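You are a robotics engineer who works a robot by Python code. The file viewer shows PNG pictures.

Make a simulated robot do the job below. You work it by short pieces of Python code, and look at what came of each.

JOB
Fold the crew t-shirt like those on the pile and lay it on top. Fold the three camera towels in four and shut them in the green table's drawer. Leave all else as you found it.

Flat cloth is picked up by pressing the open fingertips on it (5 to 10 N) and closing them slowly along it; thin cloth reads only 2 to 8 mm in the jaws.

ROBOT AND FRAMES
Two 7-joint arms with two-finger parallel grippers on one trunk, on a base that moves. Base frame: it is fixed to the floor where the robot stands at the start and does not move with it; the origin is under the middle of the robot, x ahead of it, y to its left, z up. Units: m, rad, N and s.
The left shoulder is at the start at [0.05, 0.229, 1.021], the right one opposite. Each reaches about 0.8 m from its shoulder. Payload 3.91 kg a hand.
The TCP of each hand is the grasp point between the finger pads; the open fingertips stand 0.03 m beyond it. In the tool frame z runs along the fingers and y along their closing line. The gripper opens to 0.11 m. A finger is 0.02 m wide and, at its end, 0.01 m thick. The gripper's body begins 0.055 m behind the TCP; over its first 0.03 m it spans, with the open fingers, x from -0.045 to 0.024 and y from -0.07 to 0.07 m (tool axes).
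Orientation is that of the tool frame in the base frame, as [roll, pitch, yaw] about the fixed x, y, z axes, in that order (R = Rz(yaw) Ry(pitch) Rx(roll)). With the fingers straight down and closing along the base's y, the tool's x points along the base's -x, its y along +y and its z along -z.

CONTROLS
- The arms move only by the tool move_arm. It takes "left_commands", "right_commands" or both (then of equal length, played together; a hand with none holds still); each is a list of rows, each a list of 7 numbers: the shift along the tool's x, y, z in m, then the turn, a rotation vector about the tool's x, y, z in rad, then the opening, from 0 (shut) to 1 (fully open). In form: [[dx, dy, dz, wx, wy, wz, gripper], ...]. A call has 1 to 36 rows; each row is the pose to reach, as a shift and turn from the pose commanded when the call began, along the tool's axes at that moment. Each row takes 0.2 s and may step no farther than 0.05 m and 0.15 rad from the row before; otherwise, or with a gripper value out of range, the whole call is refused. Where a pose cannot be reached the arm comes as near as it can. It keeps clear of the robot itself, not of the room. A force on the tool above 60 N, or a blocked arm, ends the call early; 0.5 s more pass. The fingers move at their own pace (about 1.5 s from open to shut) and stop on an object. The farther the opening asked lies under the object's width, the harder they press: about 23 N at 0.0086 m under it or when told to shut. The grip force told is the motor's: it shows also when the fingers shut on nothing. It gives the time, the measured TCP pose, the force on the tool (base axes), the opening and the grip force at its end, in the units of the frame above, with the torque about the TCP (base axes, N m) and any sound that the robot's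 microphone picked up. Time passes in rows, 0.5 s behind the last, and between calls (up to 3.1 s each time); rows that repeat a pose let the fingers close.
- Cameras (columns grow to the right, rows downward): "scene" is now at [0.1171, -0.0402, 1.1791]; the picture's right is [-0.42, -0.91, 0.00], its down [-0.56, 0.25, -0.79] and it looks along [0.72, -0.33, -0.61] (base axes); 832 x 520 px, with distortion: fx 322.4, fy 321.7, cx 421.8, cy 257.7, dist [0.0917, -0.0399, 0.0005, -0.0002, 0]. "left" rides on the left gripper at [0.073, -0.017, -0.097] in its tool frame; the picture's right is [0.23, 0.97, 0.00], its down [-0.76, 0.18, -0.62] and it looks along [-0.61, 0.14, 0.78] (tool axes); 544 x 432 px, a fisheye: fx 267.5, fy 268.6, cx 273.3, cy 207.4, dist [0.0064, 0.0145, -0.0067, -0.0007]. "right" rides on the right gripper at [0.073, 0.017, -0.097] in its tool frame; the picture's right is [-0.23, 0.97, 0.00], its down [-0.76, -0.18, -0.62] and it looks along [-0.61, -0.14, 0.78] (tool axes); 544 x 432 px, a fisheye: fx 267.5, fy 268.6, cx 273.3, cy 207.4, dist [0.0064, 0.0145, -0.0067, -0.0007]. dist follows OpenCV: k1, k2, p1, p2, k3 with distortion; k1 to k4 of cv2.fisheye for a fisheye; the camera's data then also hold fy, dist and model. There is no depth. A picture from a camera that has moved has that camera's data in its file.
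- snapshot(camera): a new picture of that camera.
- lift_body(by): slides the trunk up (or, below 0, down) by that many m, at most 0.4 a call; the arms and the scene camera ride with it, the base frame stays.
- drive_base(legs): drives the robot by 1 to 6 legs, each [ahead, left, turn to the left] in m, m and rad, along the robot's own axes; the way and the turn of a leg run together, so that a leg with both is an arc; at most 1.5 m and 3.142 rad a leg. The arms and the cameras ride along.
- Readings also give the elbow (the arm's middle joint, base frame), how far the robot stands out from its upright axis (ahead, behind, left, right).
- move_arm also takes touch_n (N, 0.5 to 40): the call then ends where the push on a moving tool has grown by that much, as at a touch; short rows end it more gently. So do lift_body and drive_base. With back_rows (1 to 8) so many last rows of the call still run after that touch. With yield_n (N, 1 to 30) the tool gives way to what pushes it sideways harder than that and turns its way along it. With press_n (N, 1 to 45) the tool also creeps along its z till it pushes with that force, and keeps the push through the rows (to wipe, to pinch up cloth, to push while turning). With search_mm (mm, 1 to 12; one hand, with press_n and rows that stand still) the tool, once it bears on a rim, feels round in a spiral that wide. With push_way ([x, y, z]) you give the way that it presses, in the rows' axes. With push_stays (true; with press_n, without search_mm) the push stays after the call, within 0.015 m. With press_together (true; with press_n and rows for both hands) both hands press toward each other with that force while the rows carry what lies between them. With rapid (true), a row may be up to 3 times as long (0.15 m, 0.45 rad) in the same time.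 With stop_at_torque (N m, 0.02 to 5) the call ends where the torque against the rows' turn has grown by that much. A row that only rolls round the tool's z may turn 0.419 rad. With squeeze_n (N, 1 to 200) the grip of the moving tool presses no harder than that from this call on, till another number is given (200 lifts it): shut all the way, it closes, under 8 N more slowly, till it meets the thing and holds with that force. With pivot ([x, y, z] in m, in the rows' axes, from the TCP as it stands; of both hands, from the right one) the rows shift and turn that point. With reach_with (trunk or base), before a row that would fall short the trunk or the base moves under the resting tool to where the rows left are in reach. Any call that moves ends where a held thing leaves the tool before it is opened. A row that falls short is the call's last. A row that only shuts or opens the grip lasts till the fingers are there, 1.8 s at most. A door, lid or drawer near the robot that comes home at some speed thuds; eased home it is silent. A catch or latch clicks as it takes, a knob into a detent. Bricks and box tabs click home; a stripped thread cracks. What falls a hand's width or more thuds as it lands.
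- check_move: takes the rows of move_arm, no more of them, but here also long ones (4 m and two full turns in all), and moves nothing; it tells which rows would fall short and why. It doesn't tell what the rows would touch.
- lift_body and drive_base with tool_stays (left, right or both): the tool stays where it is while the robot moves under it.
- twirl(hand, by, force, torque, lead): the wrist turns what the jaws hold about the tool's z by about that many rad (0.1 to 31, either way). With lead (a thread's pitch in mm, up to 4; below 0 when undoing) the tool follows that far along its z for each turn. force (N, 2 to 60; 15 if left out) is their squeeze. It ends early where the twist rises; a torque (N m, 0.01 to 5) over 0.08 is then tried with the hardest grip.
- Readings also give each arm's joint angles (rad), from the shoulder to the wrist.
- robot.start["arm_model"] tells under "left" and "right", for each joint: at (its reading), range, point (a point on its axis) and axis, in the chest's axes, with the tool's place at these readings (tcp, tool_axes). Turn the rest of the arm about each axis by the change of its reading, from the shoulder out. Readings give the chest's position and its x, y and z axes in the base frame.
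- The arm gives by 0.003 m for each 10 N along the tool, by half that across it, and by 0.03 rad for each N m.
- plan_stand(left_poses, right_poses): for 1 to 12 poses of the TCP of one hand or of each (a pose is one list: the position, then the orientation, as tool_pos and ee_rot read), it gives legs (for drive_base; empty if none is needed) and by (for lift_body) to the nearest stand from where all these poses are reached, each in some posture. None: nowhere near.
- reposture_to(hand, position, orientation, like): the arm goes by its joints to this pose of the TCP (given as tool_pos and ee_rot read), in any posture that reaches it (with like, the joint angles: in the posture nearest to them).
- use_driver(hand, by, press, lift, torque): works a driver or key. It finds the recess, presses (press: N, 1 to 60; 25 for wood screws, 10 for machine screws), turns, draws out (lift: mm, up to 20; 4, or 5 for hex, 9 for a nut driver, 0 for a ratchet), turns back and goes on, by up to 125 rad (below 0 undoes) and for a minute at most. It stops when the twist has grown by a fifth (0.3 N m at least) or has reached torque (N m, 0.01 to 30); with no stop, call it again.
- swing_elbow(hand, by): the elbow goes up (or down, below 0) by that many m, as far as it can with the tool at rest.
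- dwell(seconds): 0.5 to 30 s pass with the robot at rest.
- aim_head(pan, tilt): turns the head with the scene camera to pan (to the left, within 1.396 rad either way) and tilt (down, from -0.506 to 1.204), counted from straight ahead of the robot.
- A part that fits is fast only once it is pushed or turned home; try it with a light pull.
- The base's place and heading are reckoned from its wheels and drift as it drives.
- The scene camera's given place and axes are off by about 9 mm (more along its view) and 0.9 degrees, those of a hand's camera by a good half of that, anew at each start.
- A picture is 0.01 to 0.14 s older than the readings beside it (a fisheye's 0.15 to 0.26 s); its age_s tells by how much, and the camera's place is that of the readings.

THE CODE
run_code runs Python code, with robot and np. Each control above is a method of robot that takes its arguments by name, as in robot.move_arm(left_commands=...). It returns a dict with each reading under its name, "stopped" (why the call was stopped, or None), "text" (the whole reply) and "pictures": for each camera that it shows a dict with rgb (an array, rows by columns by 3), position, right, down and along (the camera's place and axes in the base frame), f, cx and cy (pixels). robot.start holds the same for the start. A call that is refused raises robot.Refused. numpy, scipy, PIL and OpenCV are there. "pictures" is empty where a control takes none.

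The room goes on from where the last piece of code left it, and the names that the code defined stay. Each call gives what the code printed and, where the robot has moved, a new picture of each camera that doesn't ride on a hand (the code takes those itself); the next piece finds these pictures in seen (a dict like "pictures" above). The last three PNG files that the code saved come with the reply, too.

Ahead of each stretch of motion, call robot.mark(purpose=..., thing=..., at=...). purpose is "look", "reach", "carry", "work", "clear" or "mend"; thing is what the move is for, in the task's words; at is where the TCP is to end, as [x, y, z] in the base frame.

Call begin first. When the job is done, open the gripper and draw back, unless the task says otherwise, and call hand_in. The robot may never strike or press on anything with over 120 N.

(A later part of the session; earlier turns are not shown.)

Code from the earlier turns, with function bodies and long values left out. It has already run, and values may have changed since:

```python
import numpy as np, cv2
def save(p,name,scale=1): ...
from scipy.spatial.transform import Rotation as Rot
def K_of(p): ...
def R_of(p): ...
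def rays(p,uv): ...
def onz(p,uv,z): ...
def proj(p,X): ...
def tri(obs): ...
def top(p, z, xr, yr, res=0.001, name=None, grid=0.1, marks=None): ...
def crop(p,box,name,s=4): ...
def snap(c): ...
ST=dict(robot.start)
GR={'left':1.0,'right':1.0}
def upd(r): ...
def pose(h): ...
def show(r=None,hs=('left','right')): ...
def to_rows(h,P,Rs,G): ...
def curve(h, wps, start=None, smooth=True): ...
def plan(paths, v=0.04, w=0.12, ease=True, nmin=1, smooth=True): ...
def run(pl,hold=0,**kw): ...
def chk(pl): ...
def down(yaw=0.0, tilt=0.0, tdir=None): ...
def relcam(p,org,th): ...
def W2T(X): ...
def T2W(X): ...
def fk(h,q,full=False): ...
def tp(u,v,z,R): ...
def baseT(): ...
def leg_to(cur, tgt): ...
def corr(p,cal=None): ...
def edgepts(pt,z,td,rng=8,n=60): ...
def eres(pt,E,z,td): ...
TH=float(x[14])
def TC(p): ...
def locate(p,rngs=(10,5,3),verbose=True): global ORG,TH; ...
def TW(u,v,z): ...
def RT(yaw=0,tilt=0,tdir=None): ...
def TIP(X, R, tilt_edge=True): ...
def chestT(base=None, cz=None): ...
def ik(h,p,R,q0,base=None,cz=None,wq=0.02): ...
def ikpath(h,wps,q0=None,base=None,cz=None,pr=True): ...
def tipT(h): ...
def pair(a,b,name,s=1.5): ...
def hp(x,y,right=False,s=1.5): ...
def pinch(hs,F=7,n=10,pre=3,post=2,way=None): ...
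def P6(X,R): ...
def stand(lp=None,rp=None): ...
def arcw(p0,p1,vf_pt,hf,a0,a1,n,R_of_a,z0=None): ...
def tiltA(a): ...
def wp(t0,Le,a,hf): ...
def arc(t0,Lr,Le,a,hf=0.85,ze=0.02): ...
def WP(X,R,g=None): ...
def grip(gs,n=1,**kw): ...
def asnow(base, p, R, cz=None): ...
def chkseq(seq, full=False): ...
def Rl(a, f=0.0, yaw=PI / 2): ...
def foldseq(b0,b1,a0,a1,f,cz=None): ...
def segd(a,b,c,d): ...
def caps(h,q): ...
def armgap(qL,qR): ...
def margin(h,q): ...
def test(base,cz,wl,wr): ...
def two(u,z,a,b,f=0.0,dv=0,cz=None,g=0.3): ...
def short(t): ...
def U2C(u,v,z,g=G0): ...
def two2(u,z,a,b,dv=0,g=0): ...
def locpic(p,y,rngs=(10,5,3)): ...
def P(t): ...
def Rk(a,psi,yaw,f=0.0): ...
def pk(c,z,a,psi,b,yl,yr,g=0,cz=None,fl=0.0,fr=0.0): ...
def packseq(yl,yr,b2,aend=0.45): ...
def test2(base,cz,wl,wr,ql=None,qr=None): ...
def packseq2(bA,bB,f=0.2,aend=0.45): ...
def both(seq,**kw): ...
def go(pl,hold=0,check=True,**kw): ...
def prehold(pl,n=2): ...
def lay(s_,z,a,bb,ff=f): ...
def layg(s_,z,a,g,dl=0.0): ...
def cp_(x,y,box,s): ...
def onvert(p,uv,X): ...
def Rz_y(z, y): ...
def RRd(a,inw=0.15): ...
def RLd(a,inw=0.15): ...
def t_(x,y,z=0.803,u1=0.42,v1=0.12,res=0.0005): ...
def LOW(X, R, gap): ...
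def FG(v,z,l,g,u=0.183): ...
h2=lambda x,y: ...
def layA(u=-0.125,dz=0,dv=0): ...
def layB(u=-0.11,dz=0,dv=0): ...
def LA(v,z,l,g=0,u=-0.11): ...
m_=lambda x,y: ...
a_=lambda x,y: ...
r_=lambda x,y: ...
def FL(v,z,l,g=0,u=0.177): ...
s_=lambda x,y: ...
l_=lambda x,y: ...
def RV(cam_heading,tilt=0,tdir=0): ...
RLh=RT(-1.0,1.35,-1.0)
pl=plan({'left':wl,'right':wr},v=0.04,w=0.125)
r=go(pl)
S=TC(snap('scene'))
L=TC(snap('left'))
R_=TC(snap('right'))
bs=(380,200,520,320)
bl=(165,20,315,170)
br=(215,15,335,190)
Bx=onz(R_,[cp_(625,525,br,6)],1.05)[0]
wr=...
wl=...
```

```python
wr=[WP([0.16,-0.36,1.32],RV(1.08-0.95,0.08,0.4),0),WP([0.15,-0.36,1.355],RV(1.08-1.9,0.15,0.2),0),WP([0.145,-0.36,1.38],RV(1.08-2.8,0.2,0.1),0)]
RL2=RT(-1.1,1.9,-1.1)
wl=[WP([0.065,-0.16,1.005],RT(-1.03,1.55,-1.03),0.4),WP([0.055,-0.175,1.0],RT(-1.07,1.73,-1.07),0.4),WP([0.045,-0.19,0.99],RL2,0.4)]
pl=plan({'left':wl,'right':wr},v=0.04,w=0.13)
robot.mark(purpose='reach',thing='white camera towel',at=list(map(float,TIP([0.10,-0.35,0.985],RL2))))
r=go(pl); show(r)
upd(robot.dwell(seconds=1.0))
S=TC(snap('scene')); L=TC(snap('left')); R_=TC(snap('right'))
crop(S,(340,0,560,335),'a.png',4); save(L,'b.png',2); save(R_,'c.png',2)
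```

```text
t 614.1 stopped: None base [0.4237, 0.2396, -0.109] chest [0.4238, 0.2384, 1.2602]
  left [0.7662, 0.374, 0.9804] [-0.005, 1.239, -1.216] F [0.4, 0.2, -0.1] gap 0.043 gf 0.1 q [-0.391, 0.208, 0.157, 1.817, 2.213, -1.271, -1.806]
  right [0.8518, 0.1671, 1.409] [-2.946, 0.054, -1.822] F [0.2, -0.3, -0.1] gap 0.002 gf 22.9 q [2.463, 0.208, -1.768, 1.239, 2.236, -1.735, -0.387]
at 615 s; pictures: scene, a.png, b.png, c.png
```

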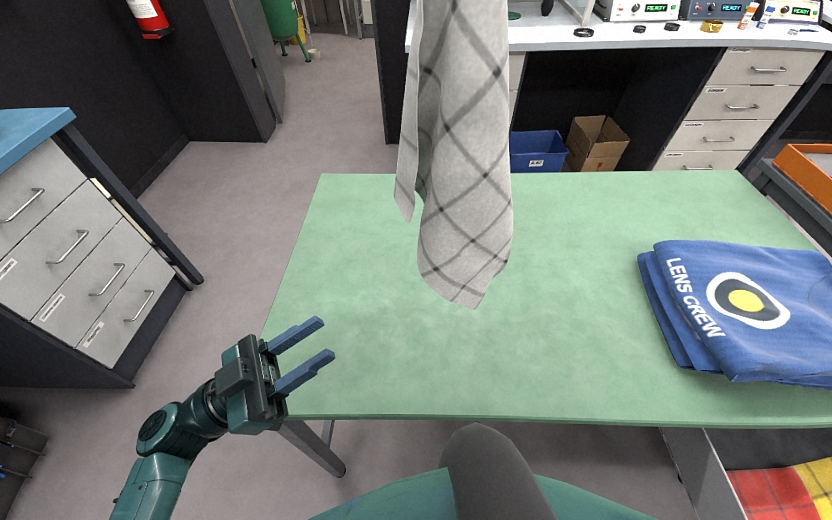

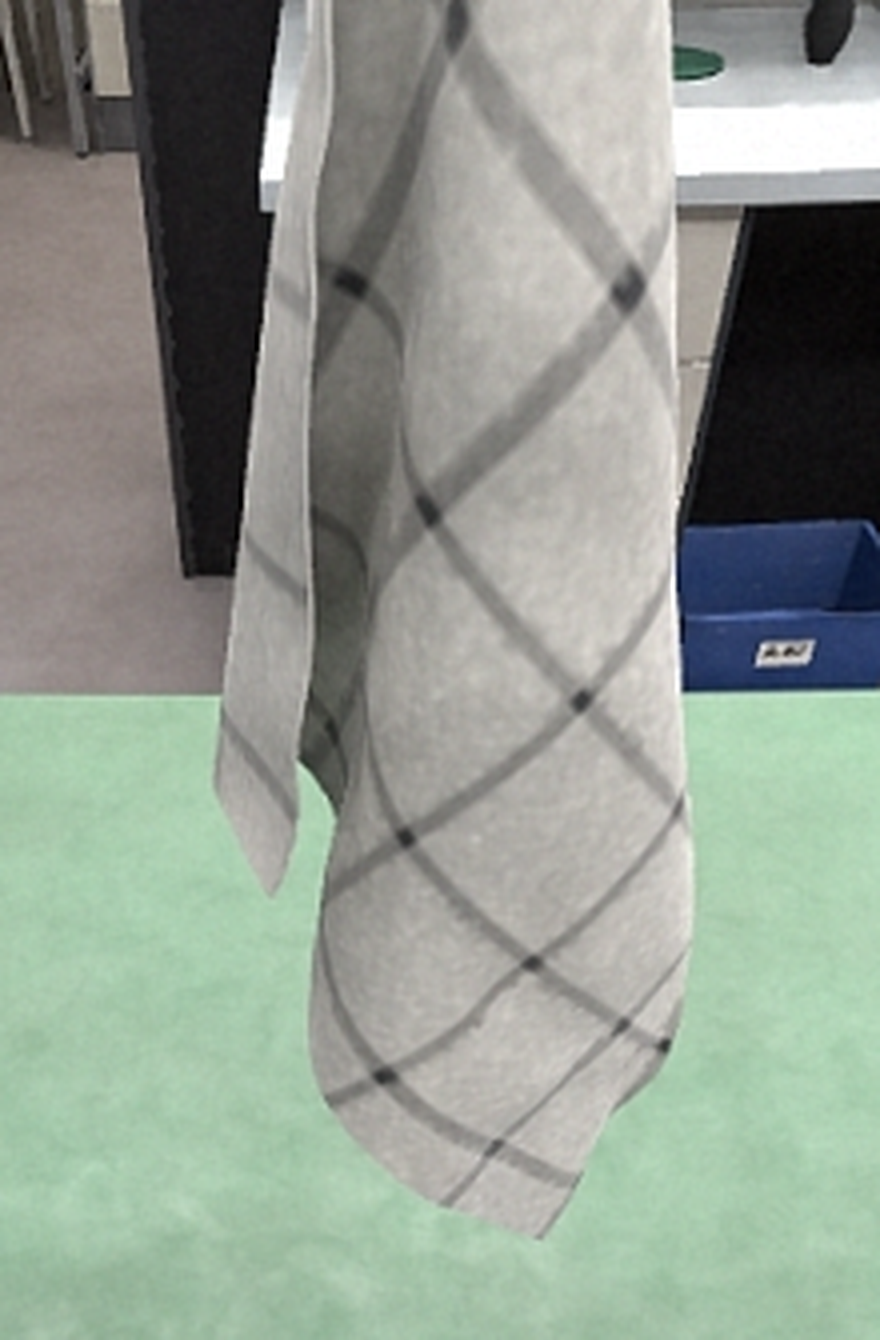

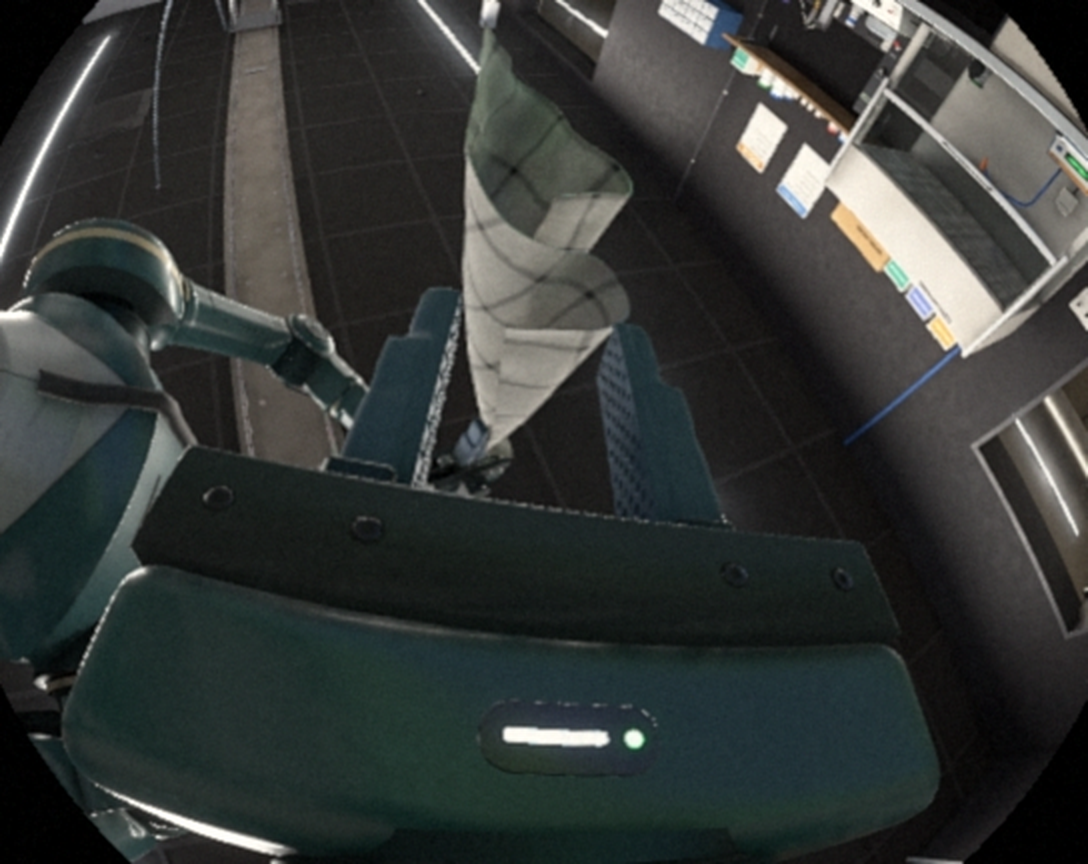

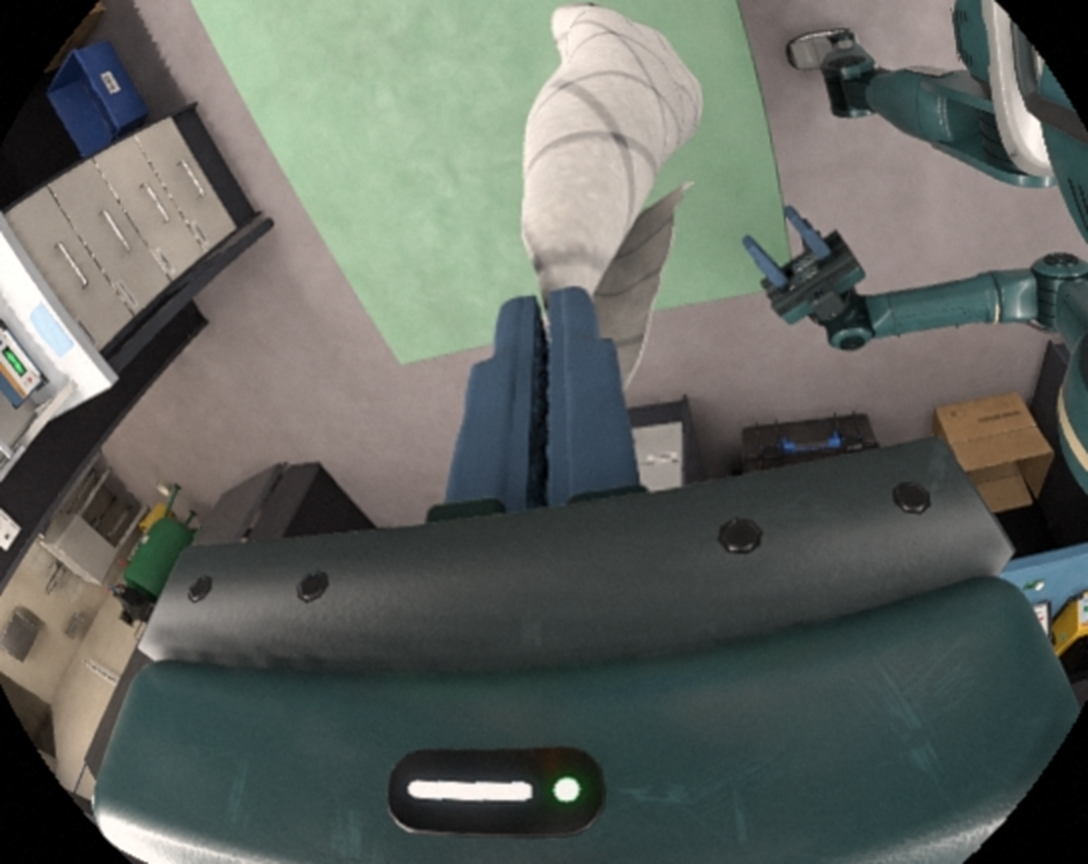

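```python
S=TC(snap('scene')); L=TC(snap('left'))
bs=(405,230,525,320); bl=(215,5,325,140)
crop(S,bs,'a.png',9); crop(L,bl,'b.png',8)
```

```text
at 618 s; pictures: a.png, b.png
```

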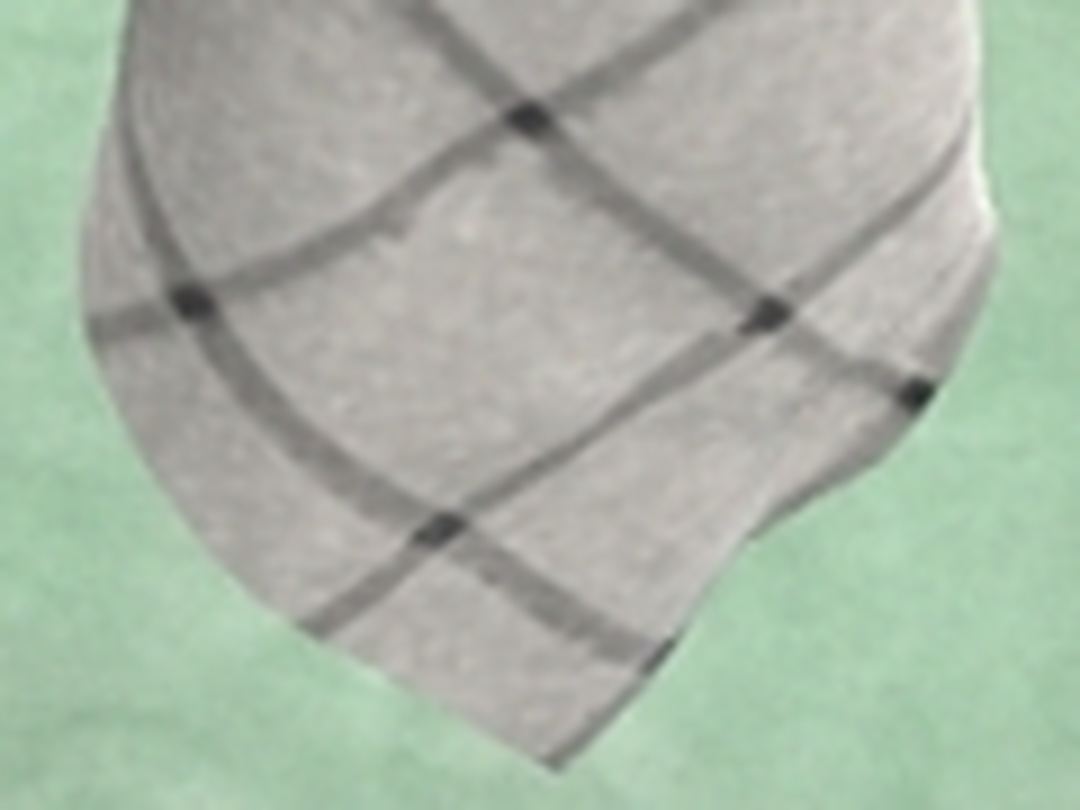

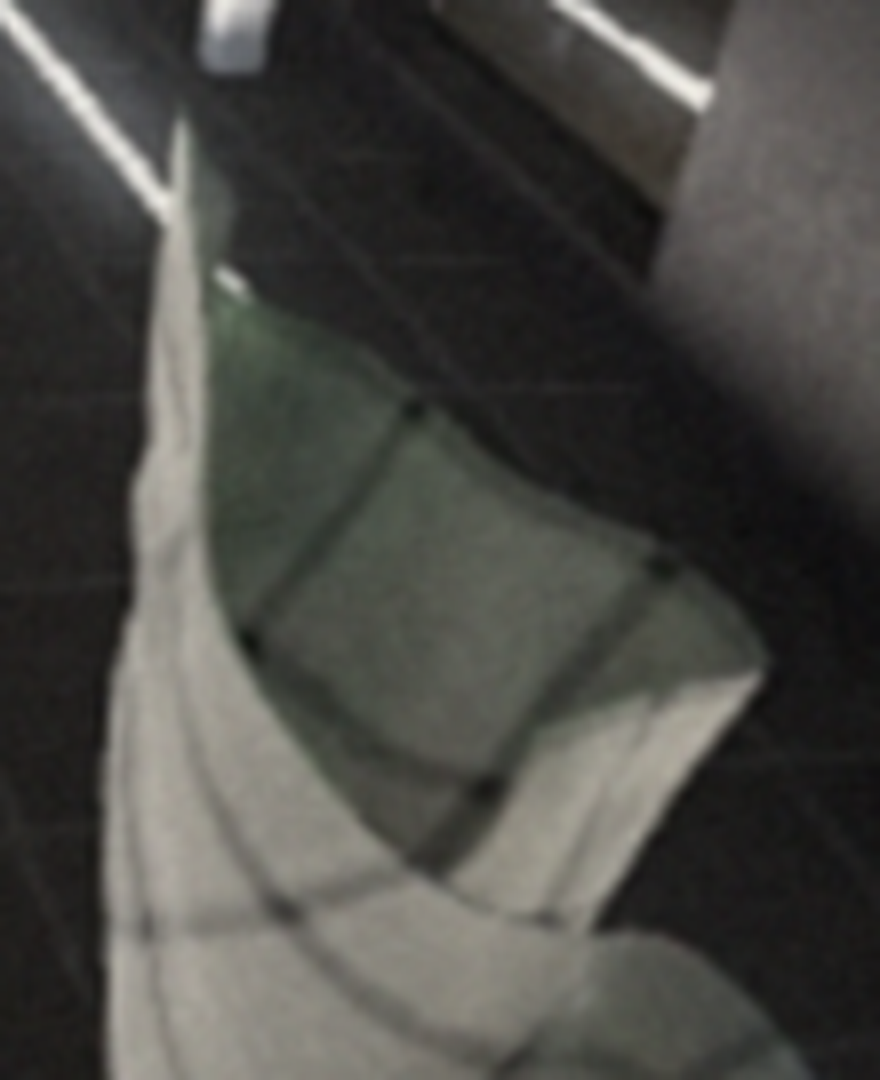

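```python
pts_={'C':((556,772),(183,112)),'H0':((312,632),(205,520)),'H1':((440,528),(160,560)),'J0':((92,332),(410,868)),'J1':((190,302),(287,912)),'J2':((528,117),(145,928))}
Q={}
for k,(a,b) in pts_.items():
    X,e=tri([(S,cp_(*a,bs,9)),(L,cp_(*b,bl,8))]); Q[k]=X; print(k,X.round(3),np.round(e,4))
for a,b in [('C','H0'),('H0','H1'),('H0','J0'),('J0','J1'),('J1','J2'),('H1','J1')]:
    d=Q[b]-Q[a]; print(a,b,np.linalg.norm(d).round(3),'heading',np.arctan2(d[1],d[0]).round(2),'elev',np.arcsin(d[2]/np.linalg.norm(d)).round(2))
print(tipT('left'))
```

```text
C [ 0.082 -0.386  0.979] [0. 0.]
H0 [ 0.08  -0.346  1.022] [0.0004 0.0004]
H1 [ 0.083 -0.365  1.042] [0.0023 0.0023]
J0 [ 0.105 -0.314  1.061] [0.0017 0.0017]
J1 [ 0.095 -0.328  1.079] [0.0016 0.0016]
J2 [ 0.092 -0.372  1.119] [0.0023 0.0023]
C H0 0.059 heading 1.63 elev 0.81
H0 H1 0.027 heading -1.39 elev 0.78
H0 J0 0.056 heading 0.89 elev 0.75
J0 J1 0.026 heading -2.17 elev 0.82
J1 J2 0.059 heading -1.65 elev 0.74
H1 J1 0.054 heading 1.25 elev 0.77
[ 0.04487422 -0.18980028  0.99037221]
at 618 s; pictures: none, as the robot has not moved
```

```python
RL3=RT(-1.4,2.08,-1.4); Xg=np.array([0.083,-0.393,1.007])
wl=[WP([0.065,-0.27,0.997],RT(-1.3,2.02,-1.3),0.4),WP([0.076,-0.345,1.001],RL3,0.38),WP(Xg,RL3,0.33)]
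pl=plan({'left':wl},v=0.025,w=0.1)
q,e,pts=ik('left',TIP(Xg,RL3),RL3,ST['left_joint angles']); cp,cR=chestT(); print(q.round(2),e,[W2T(cp+cR.apply(pts[i][0])).round(2) for i in (3,5)])
robot.mark(purpose='reach',thing='white camera towel',at=list(map(float,TIP(Xg,RL3))))
r=go(pl); show(r,('left',))
S=TC(snap('scene')); L=TC(snap('left'))
crop(S,(360,210,540,360),'a.png',6); save(L,'b.png',2)
```

```text
[-0.04 -0.06 -0.24  1.49  2.08 -1.26 -1.88] 2.0308342189240562e-05 [array([-0.24, -0.13,  0.95]), array([ 0.05, -0.2 ,  0.9 ])]
t 620.6 stopped: None base [0.4237, 0.2396, -0.109] chest [0.4236, 0.2384, 1.2597]
  left [0.7904, 0.1667, 0.9925] [0.007, 1.061, -1.497] F [-0.2, 0.4, 0.2] gap 0.0375 gf 0.1 q [-0.024, -0.016, -0.3, 1.491, 2.143, -1.218, -1.908]
at 621 s; pictures: scene, a.png, b.png
```

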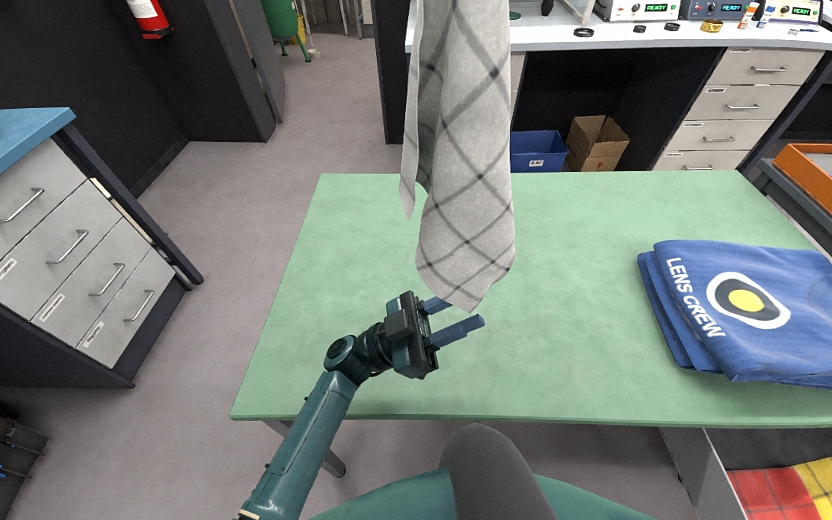

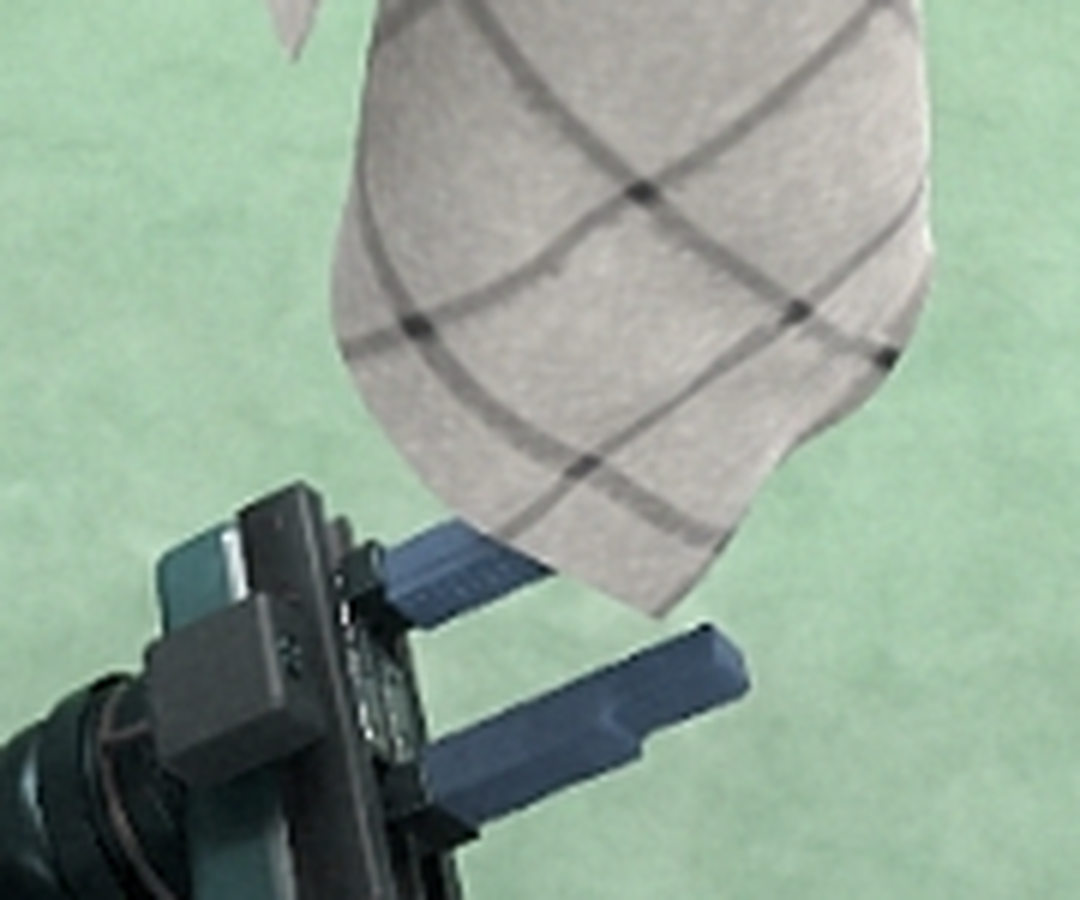

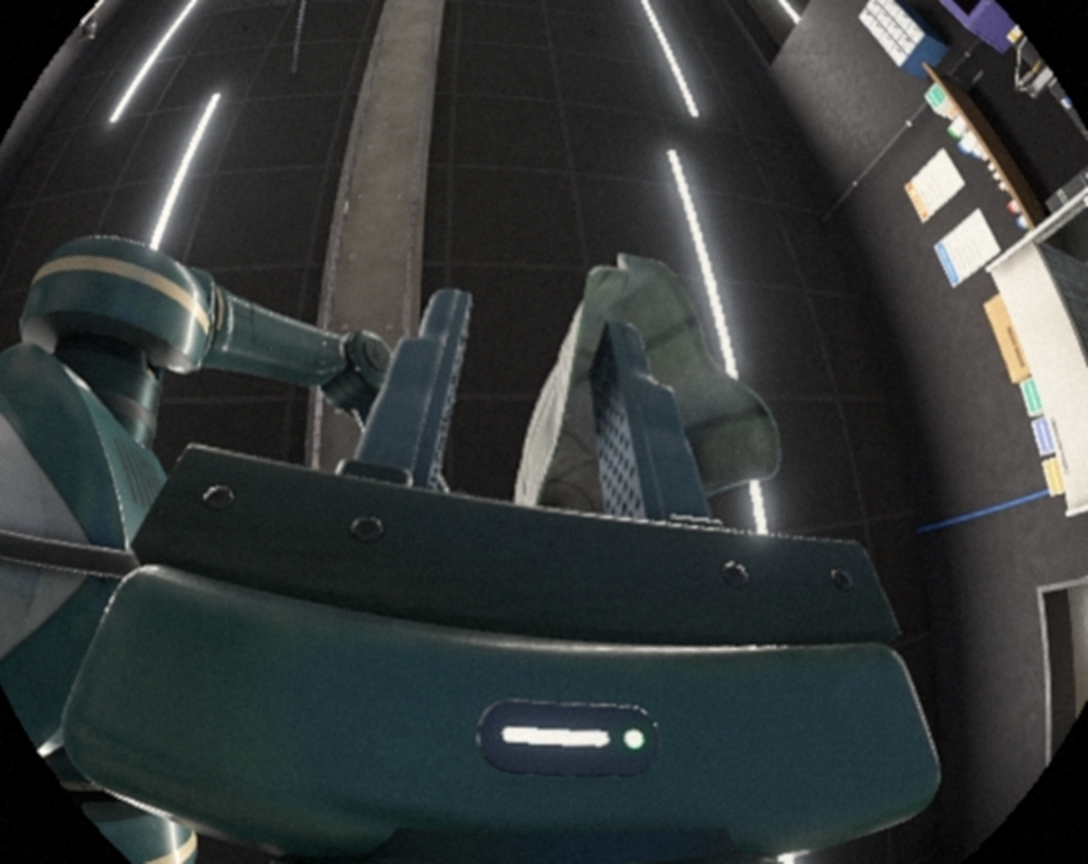

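```python
S=TC(snap('scene')); L=TC(snap('left'))
bs=(420,275,500,345); bl=(240,110,360,260)
crop(S,bs,'a.png',12); crop(L,bl,'b.png',7)
def T2tool(h,X):
    p,R=pose(h); return R.inv().apply(T2W(X)-p)
def tool2T(h,x):
    p,R=pose(h); return W2T(p+R.apply(x))
g=ST['left_finger_gap']/2
for x in ([-0.01,g,0.03],[0.01,g,0.03],[-0.01,-g,0.03],[0.01,-g,0.03],[-0.01,-g-0.01,0.03],[0.01,-g-0.01,0.03]):
    uv=proj(S,tool2T('left',x))[0]; ul=proj(L,tool2T('left',x))[0]
    print(x,((uv-bs[:2]+0.5)*12).round(0),((ul-bl[:2]+0.5)*7).round(0))
```

```text
[-0.01, 0.01875, 0.03] [572. 184.] [430. 556.]
[0.01, 0.01875, 0.03] [637. 256.] [503. 349.]
[-0.01, -0.01875, 0.03] [659. 459.] [-18. 468.]
[0.01, -0.01875, 0.03] [725. 527.] [ 24. 247.]
[-0.01, -0.028749999999999998, 0.03] [684. 539.] [-139.  446.]
[0.01, -0.028749999999999998, 0.03] [750. 605.] [-107.  223.]
at 621 s; pictures: a.png, b.png
```

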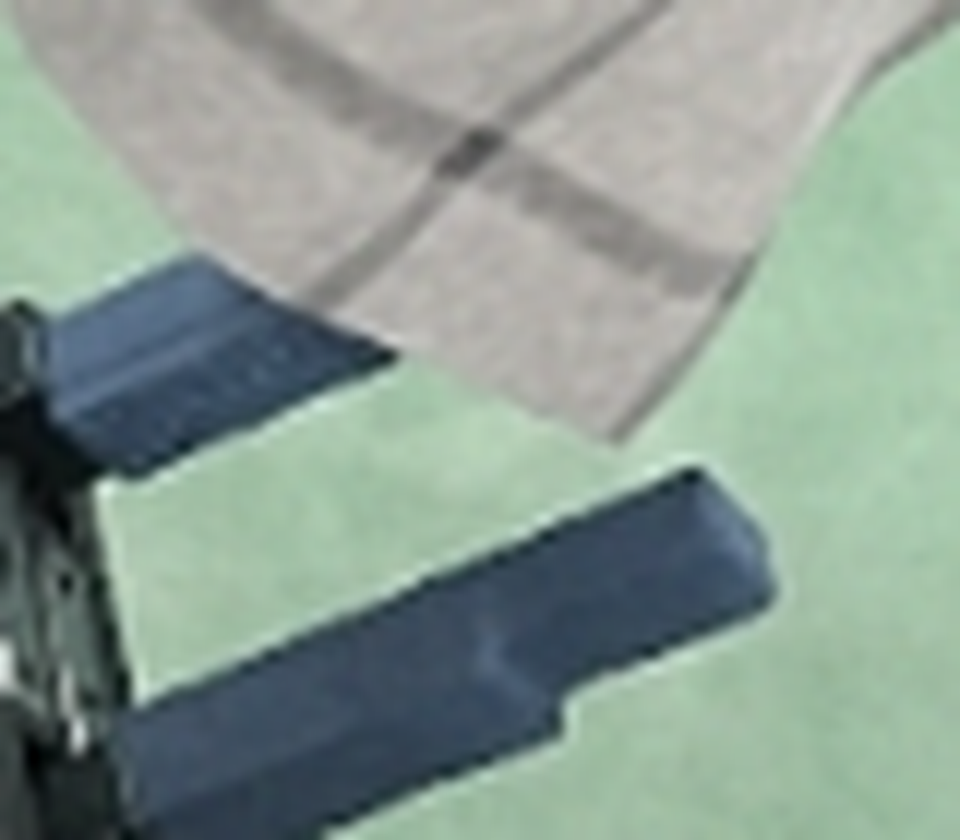

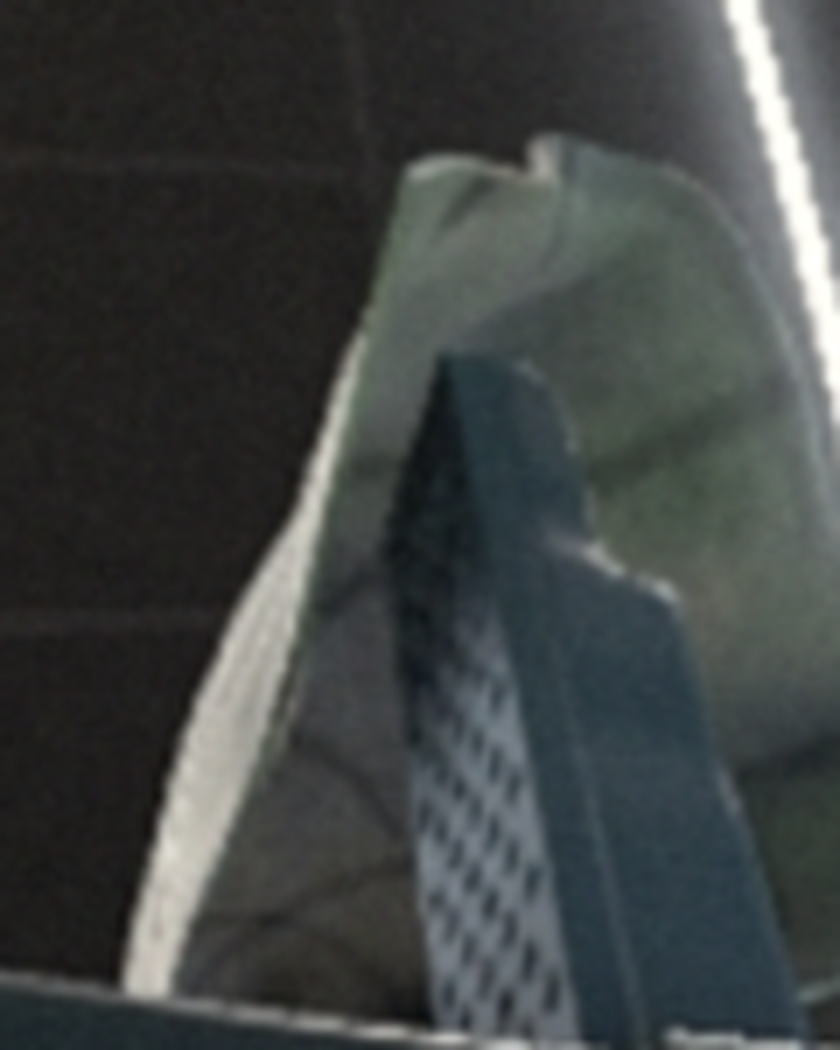

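```python
for k,a,b in [('C',(618,443),(408,172)),('H0',(320,312),(295,740))]:
    X,e=tri([(S,cp_(*a,bs,12)),(L,cp_(*b,bl,7))]); print(k,X.round(3),np.round(e,4),T2tool('left',X).round(3))
for k,a,b in [('C',(618-32,443-5),(408+45,172+5)),('H0',(320-32,312-5),(295+45,740+5))]:
    X,e=tri([(S,cp_(*a,bs,12)),(L,cp_(*b,bl,7))]); print(k,'corrected',X.round(3),np.round(e,4),T2tool('left',X).round(3))
```

```text
C [ 0.089 -0.394  0.977] [0.0006 0.0006] [0.027 0.006 0.017]
H0 [ 0.087 -0.361  1.005] [0.005 0.005] [-0.014  0.01   0.001]
C corrected [ 0.091 -0.391  0.974] [0.0011 0.0011] [0.029 0.008 0.013]
H0 corrected [ 0.089 -0.358  1.002] [0.006 0.006] [-0.012  0.013 -0.002]
at 621 s; pictures: none, as the robot has not moved
```

```python
p,R=pose('left')
pl=plan({'left':[(p+R.apply([0.006,0.004,0.001]),R,0.25),(p+R.apply([0.009,0.005,0.001]),R,0.12)]},v=0.004,ease=False)
r=go(pl,check=False)
r=grip({'left':0.0}); show(r,('left',))
S=TC(snap('scene')); L=TC(snap('left'))
crop(S,(400,250,520,350),'a.png',9); save(L,'b.png',2)
```

```text
t 622.8 stopped: None base [0.4237, 0.2396, -0.109] chest [0.4236, 0.2384, 1.2596]
  left [0.796, 0.1623, 0.9856] [0.008, 1.059, -1.495] F [0.3, 0.3, 0.2] gap 0.002 gf 22.9 q [0.005, -0.007, -0.326, 1.44, 2.176, -1.213, -1.946]
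at 623 s; pictures: scene, a.png, b.png
```

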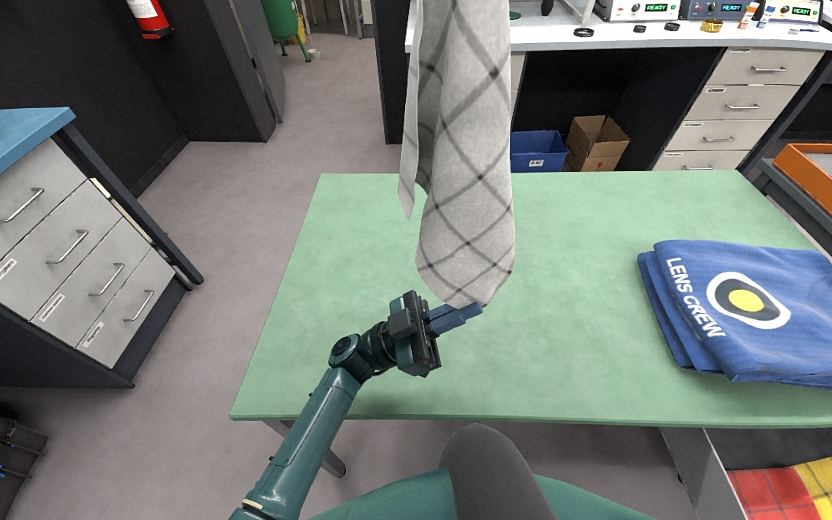

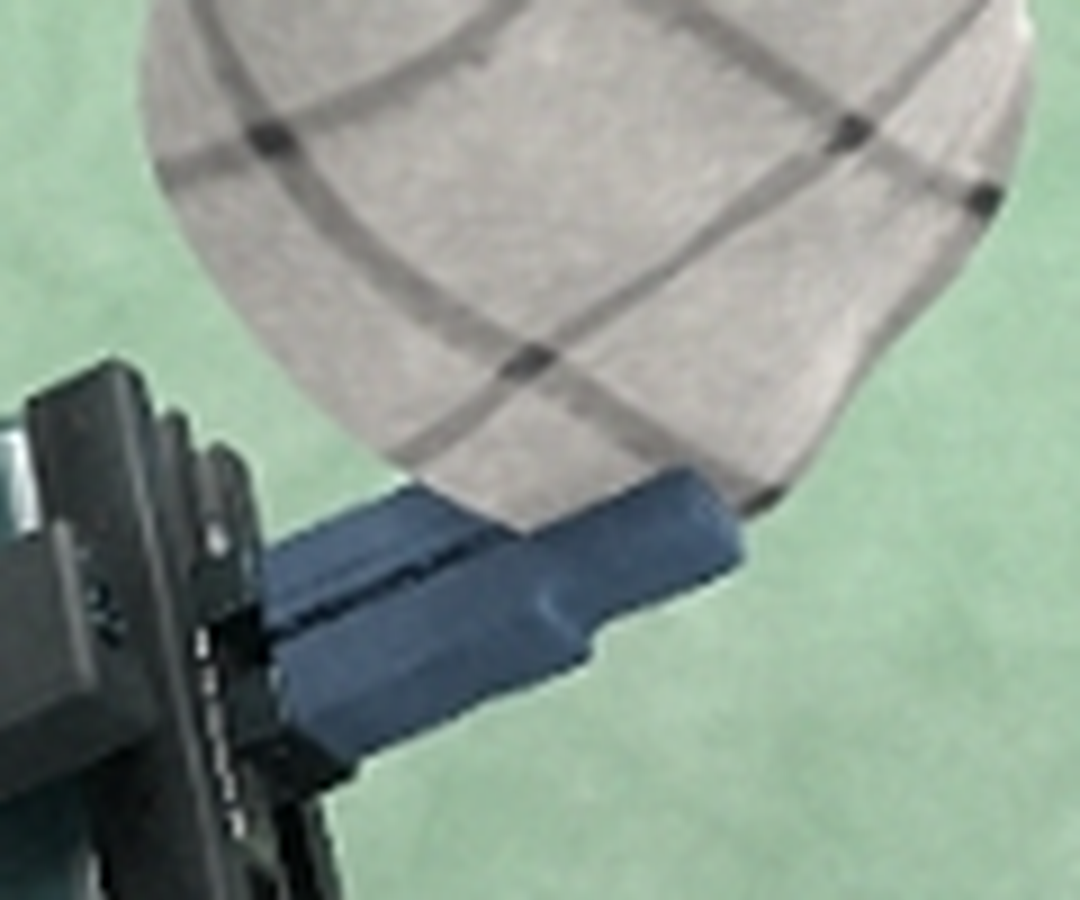

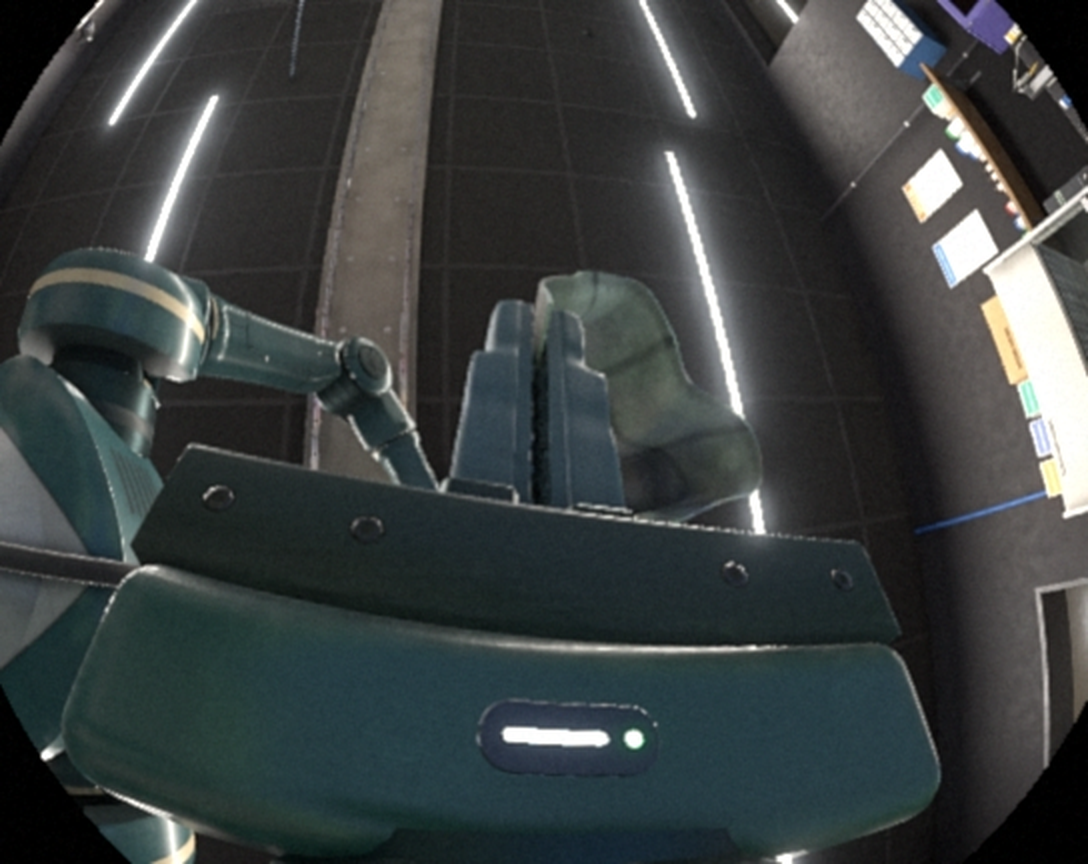

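```python
RLv=RLd(0.2,0.0); RRh=RT(1.1,1.35,1.1)
wl=[WP([0.095,-0.32,1.05],RT(-1.42,1.4,-1.4),0),WP([0.115,-0.26,1.16],RT(-1.48,0.68,-1.25),0),WP([0.13,-0.26,1.28],RLv,0)]
wr=[WP([0.15,-0.46,1.33],RT(1.3,0.45,0.8),0),WP([0.13,-0.53,1.19],RT(1.2,0.9,1.05),0),WP([0.10,-0.48,1.01],RRh,0)]
pl=plan({'left':wl,'right':wr},v=0.04,w=0.125)
tl=np.array([W2T(p+0.03*R.apply([0,0,1])) for p,R in zip(*pl['left'][:2])]); tr=np.array([W2T(p+0.03*R.apply([0,0,1])) for p,R in zip(*pl['right'][:2])])
print(np.linalg.norm(tl-tr,axis=1).round(3)); print(short(chk(pl)))
```

```text
[0.38  0.368 0.355 0.342 0.33  0.318 0.306 0.294 0.284 0.278 0.275 0.272
 0.271 0.276 0.288 0.308 0.335 0.35 ]
every row is in reach
at 623 s; pictures: scene
```

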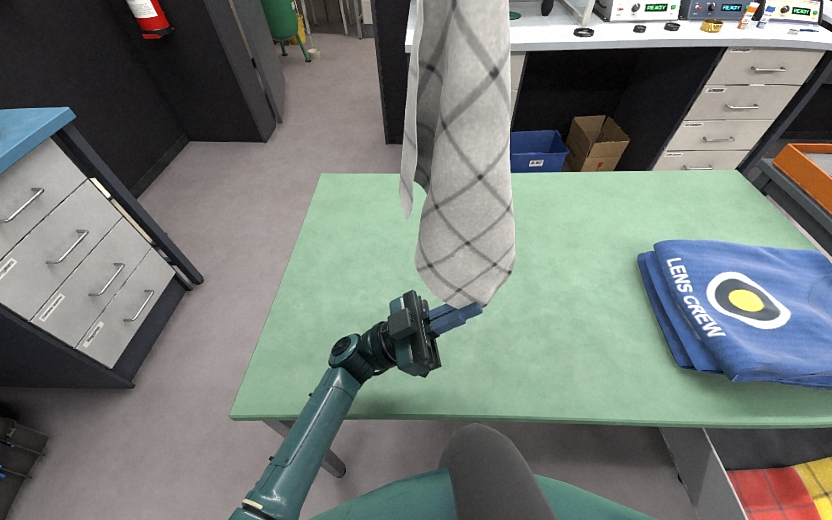

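```python
print(tipT('left').round(3),tipT('right').round(3),GR)
pl=plan({'left':wl,'right':wr},v=0.04,w=0.125)
robot.mark(purpose='work',thing='white camera towel',at=list(map(float,TIP([0.13,-0.26,1.28],RLv))))
r=go(pl); show(r)
S=snap('scene'); save(S,'s0.png',1)
if not r['stopped']:
    r=grip({'right':0.4}); upd(robot.dwell(seconds=1.5))
S=TC(snap('scene')); L=TC(snap('left')); R_=TC(snap('right'))
crop(S,(280,0,600,360),'a.png',3); pair(L,R_,'b.png',1.6)
```

```text
[ 0.089 -0.397  1.   ] [ 0.145 -0.36   1.38 ] {'left': 0.0, 'right': 0.0}
t 628.2 stopped: None base [0.4237, 0.2396, -0.109] chest [0.4236, 0.2382, 1.2599]
  left [0.8488, 0.2682, 1.3087] [2.948, -0.002, 1.461] F [-0.1, -0.2, -1.0] gap 0.002 gf 23.1 q [1.866, 0.398, -1.159, 1.682, 1.726, -2.005, -0.239]
  right [0.7817, 0.0278, 1.0169] [3.129, 1.349, -2.166] F [0.4, 0.0, -0.3] gap 0.002 gf 22.9 q [0.185, 1.297, -0.792, 2.122, 2.878, -0.311, -1.96]
at 631 s; pictures: scene, s0.png, a.png, b.png
```

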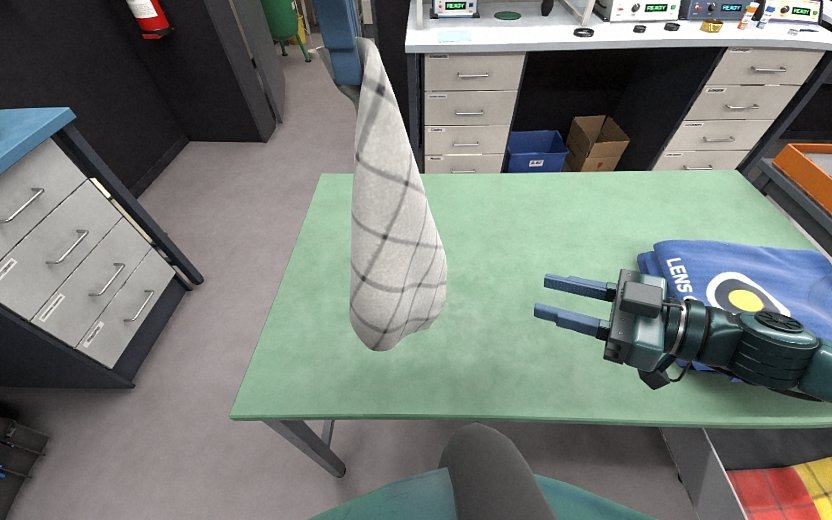

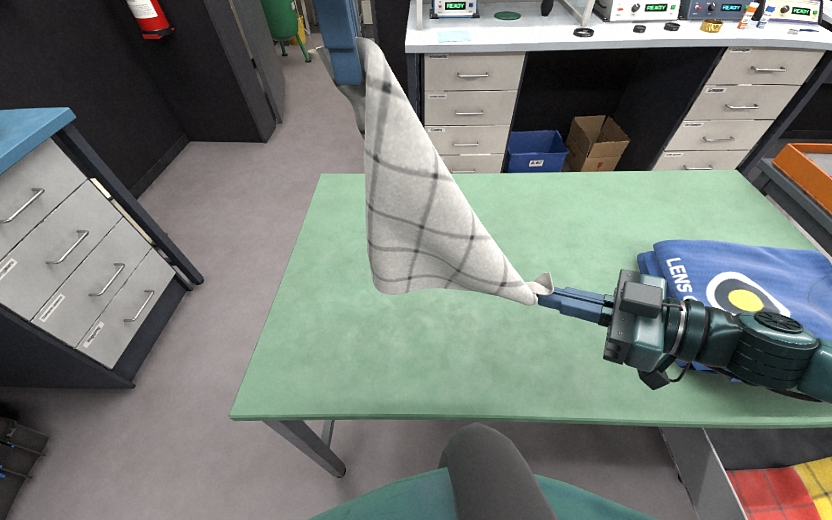

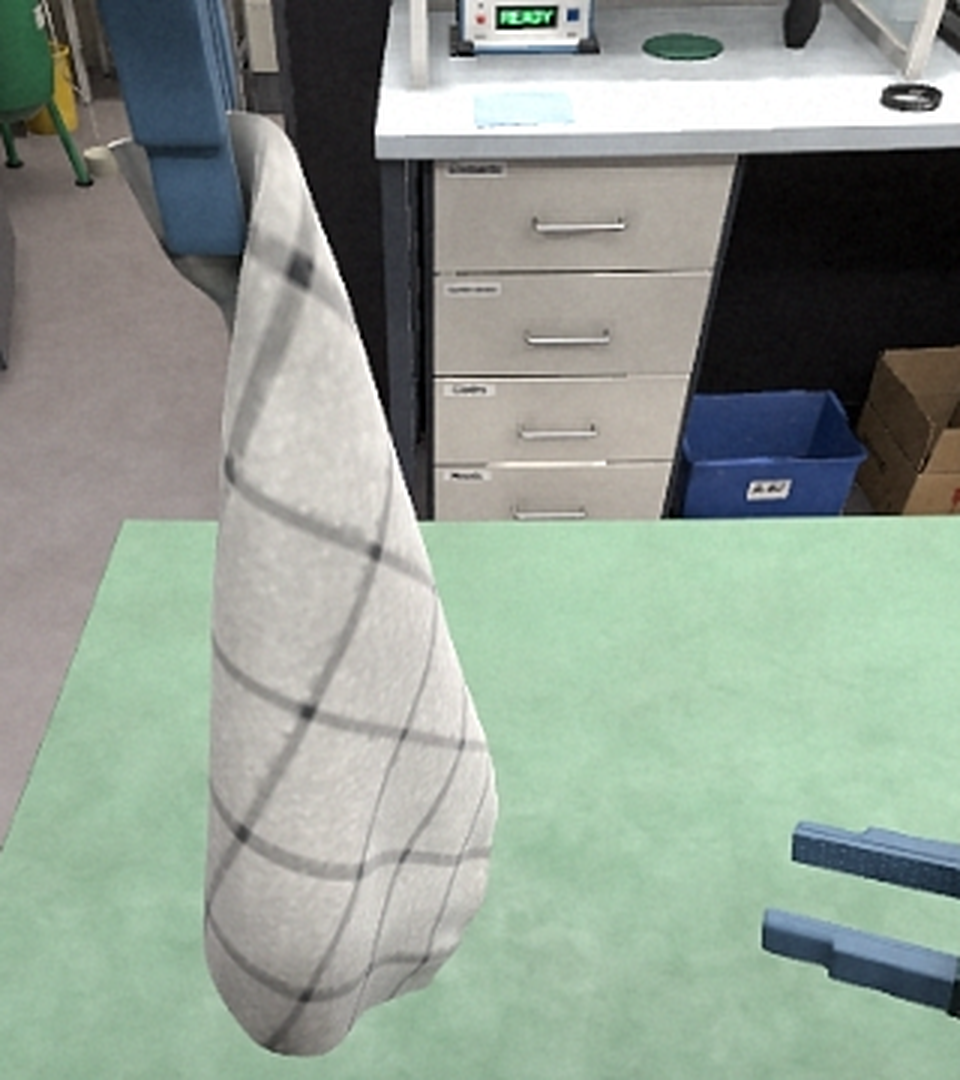

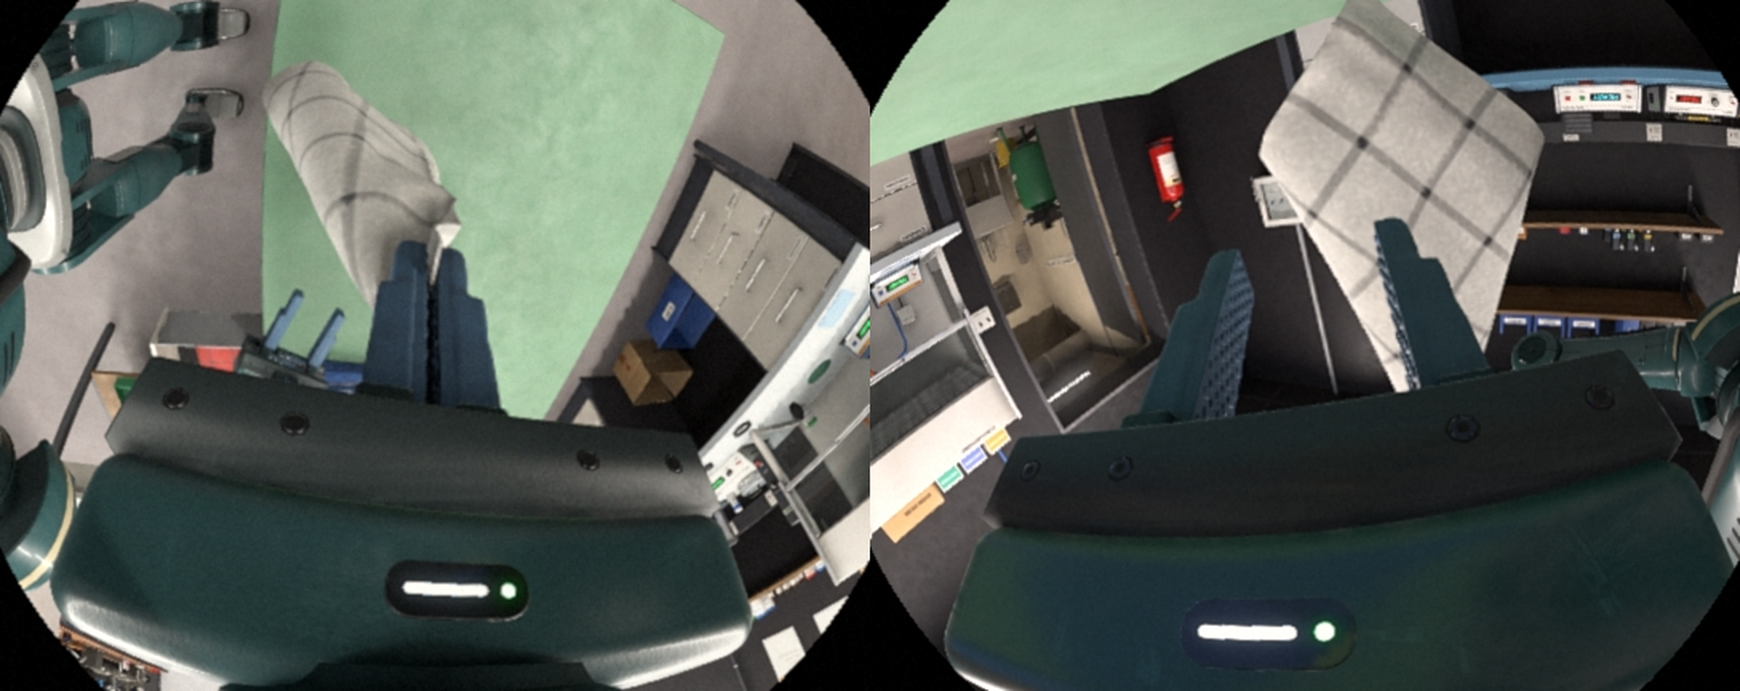

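```python
S=TC(snap('scene')); L=TC(snap('left')); R_=TC(snap('right'))
bl=(150,25,310,200); br=(225,0,435,200)
crop(L,bl,'a.png',6); crop(R_,br,'b.png',5); crop(S,(330,200,470,360),'c.png',6)
print(ST.get('left joints allow a turn about the tool\'s z of'))
```

```text
[2.618, -3.316]
at 634 s; pictures: a.png, b.png, c.png
```

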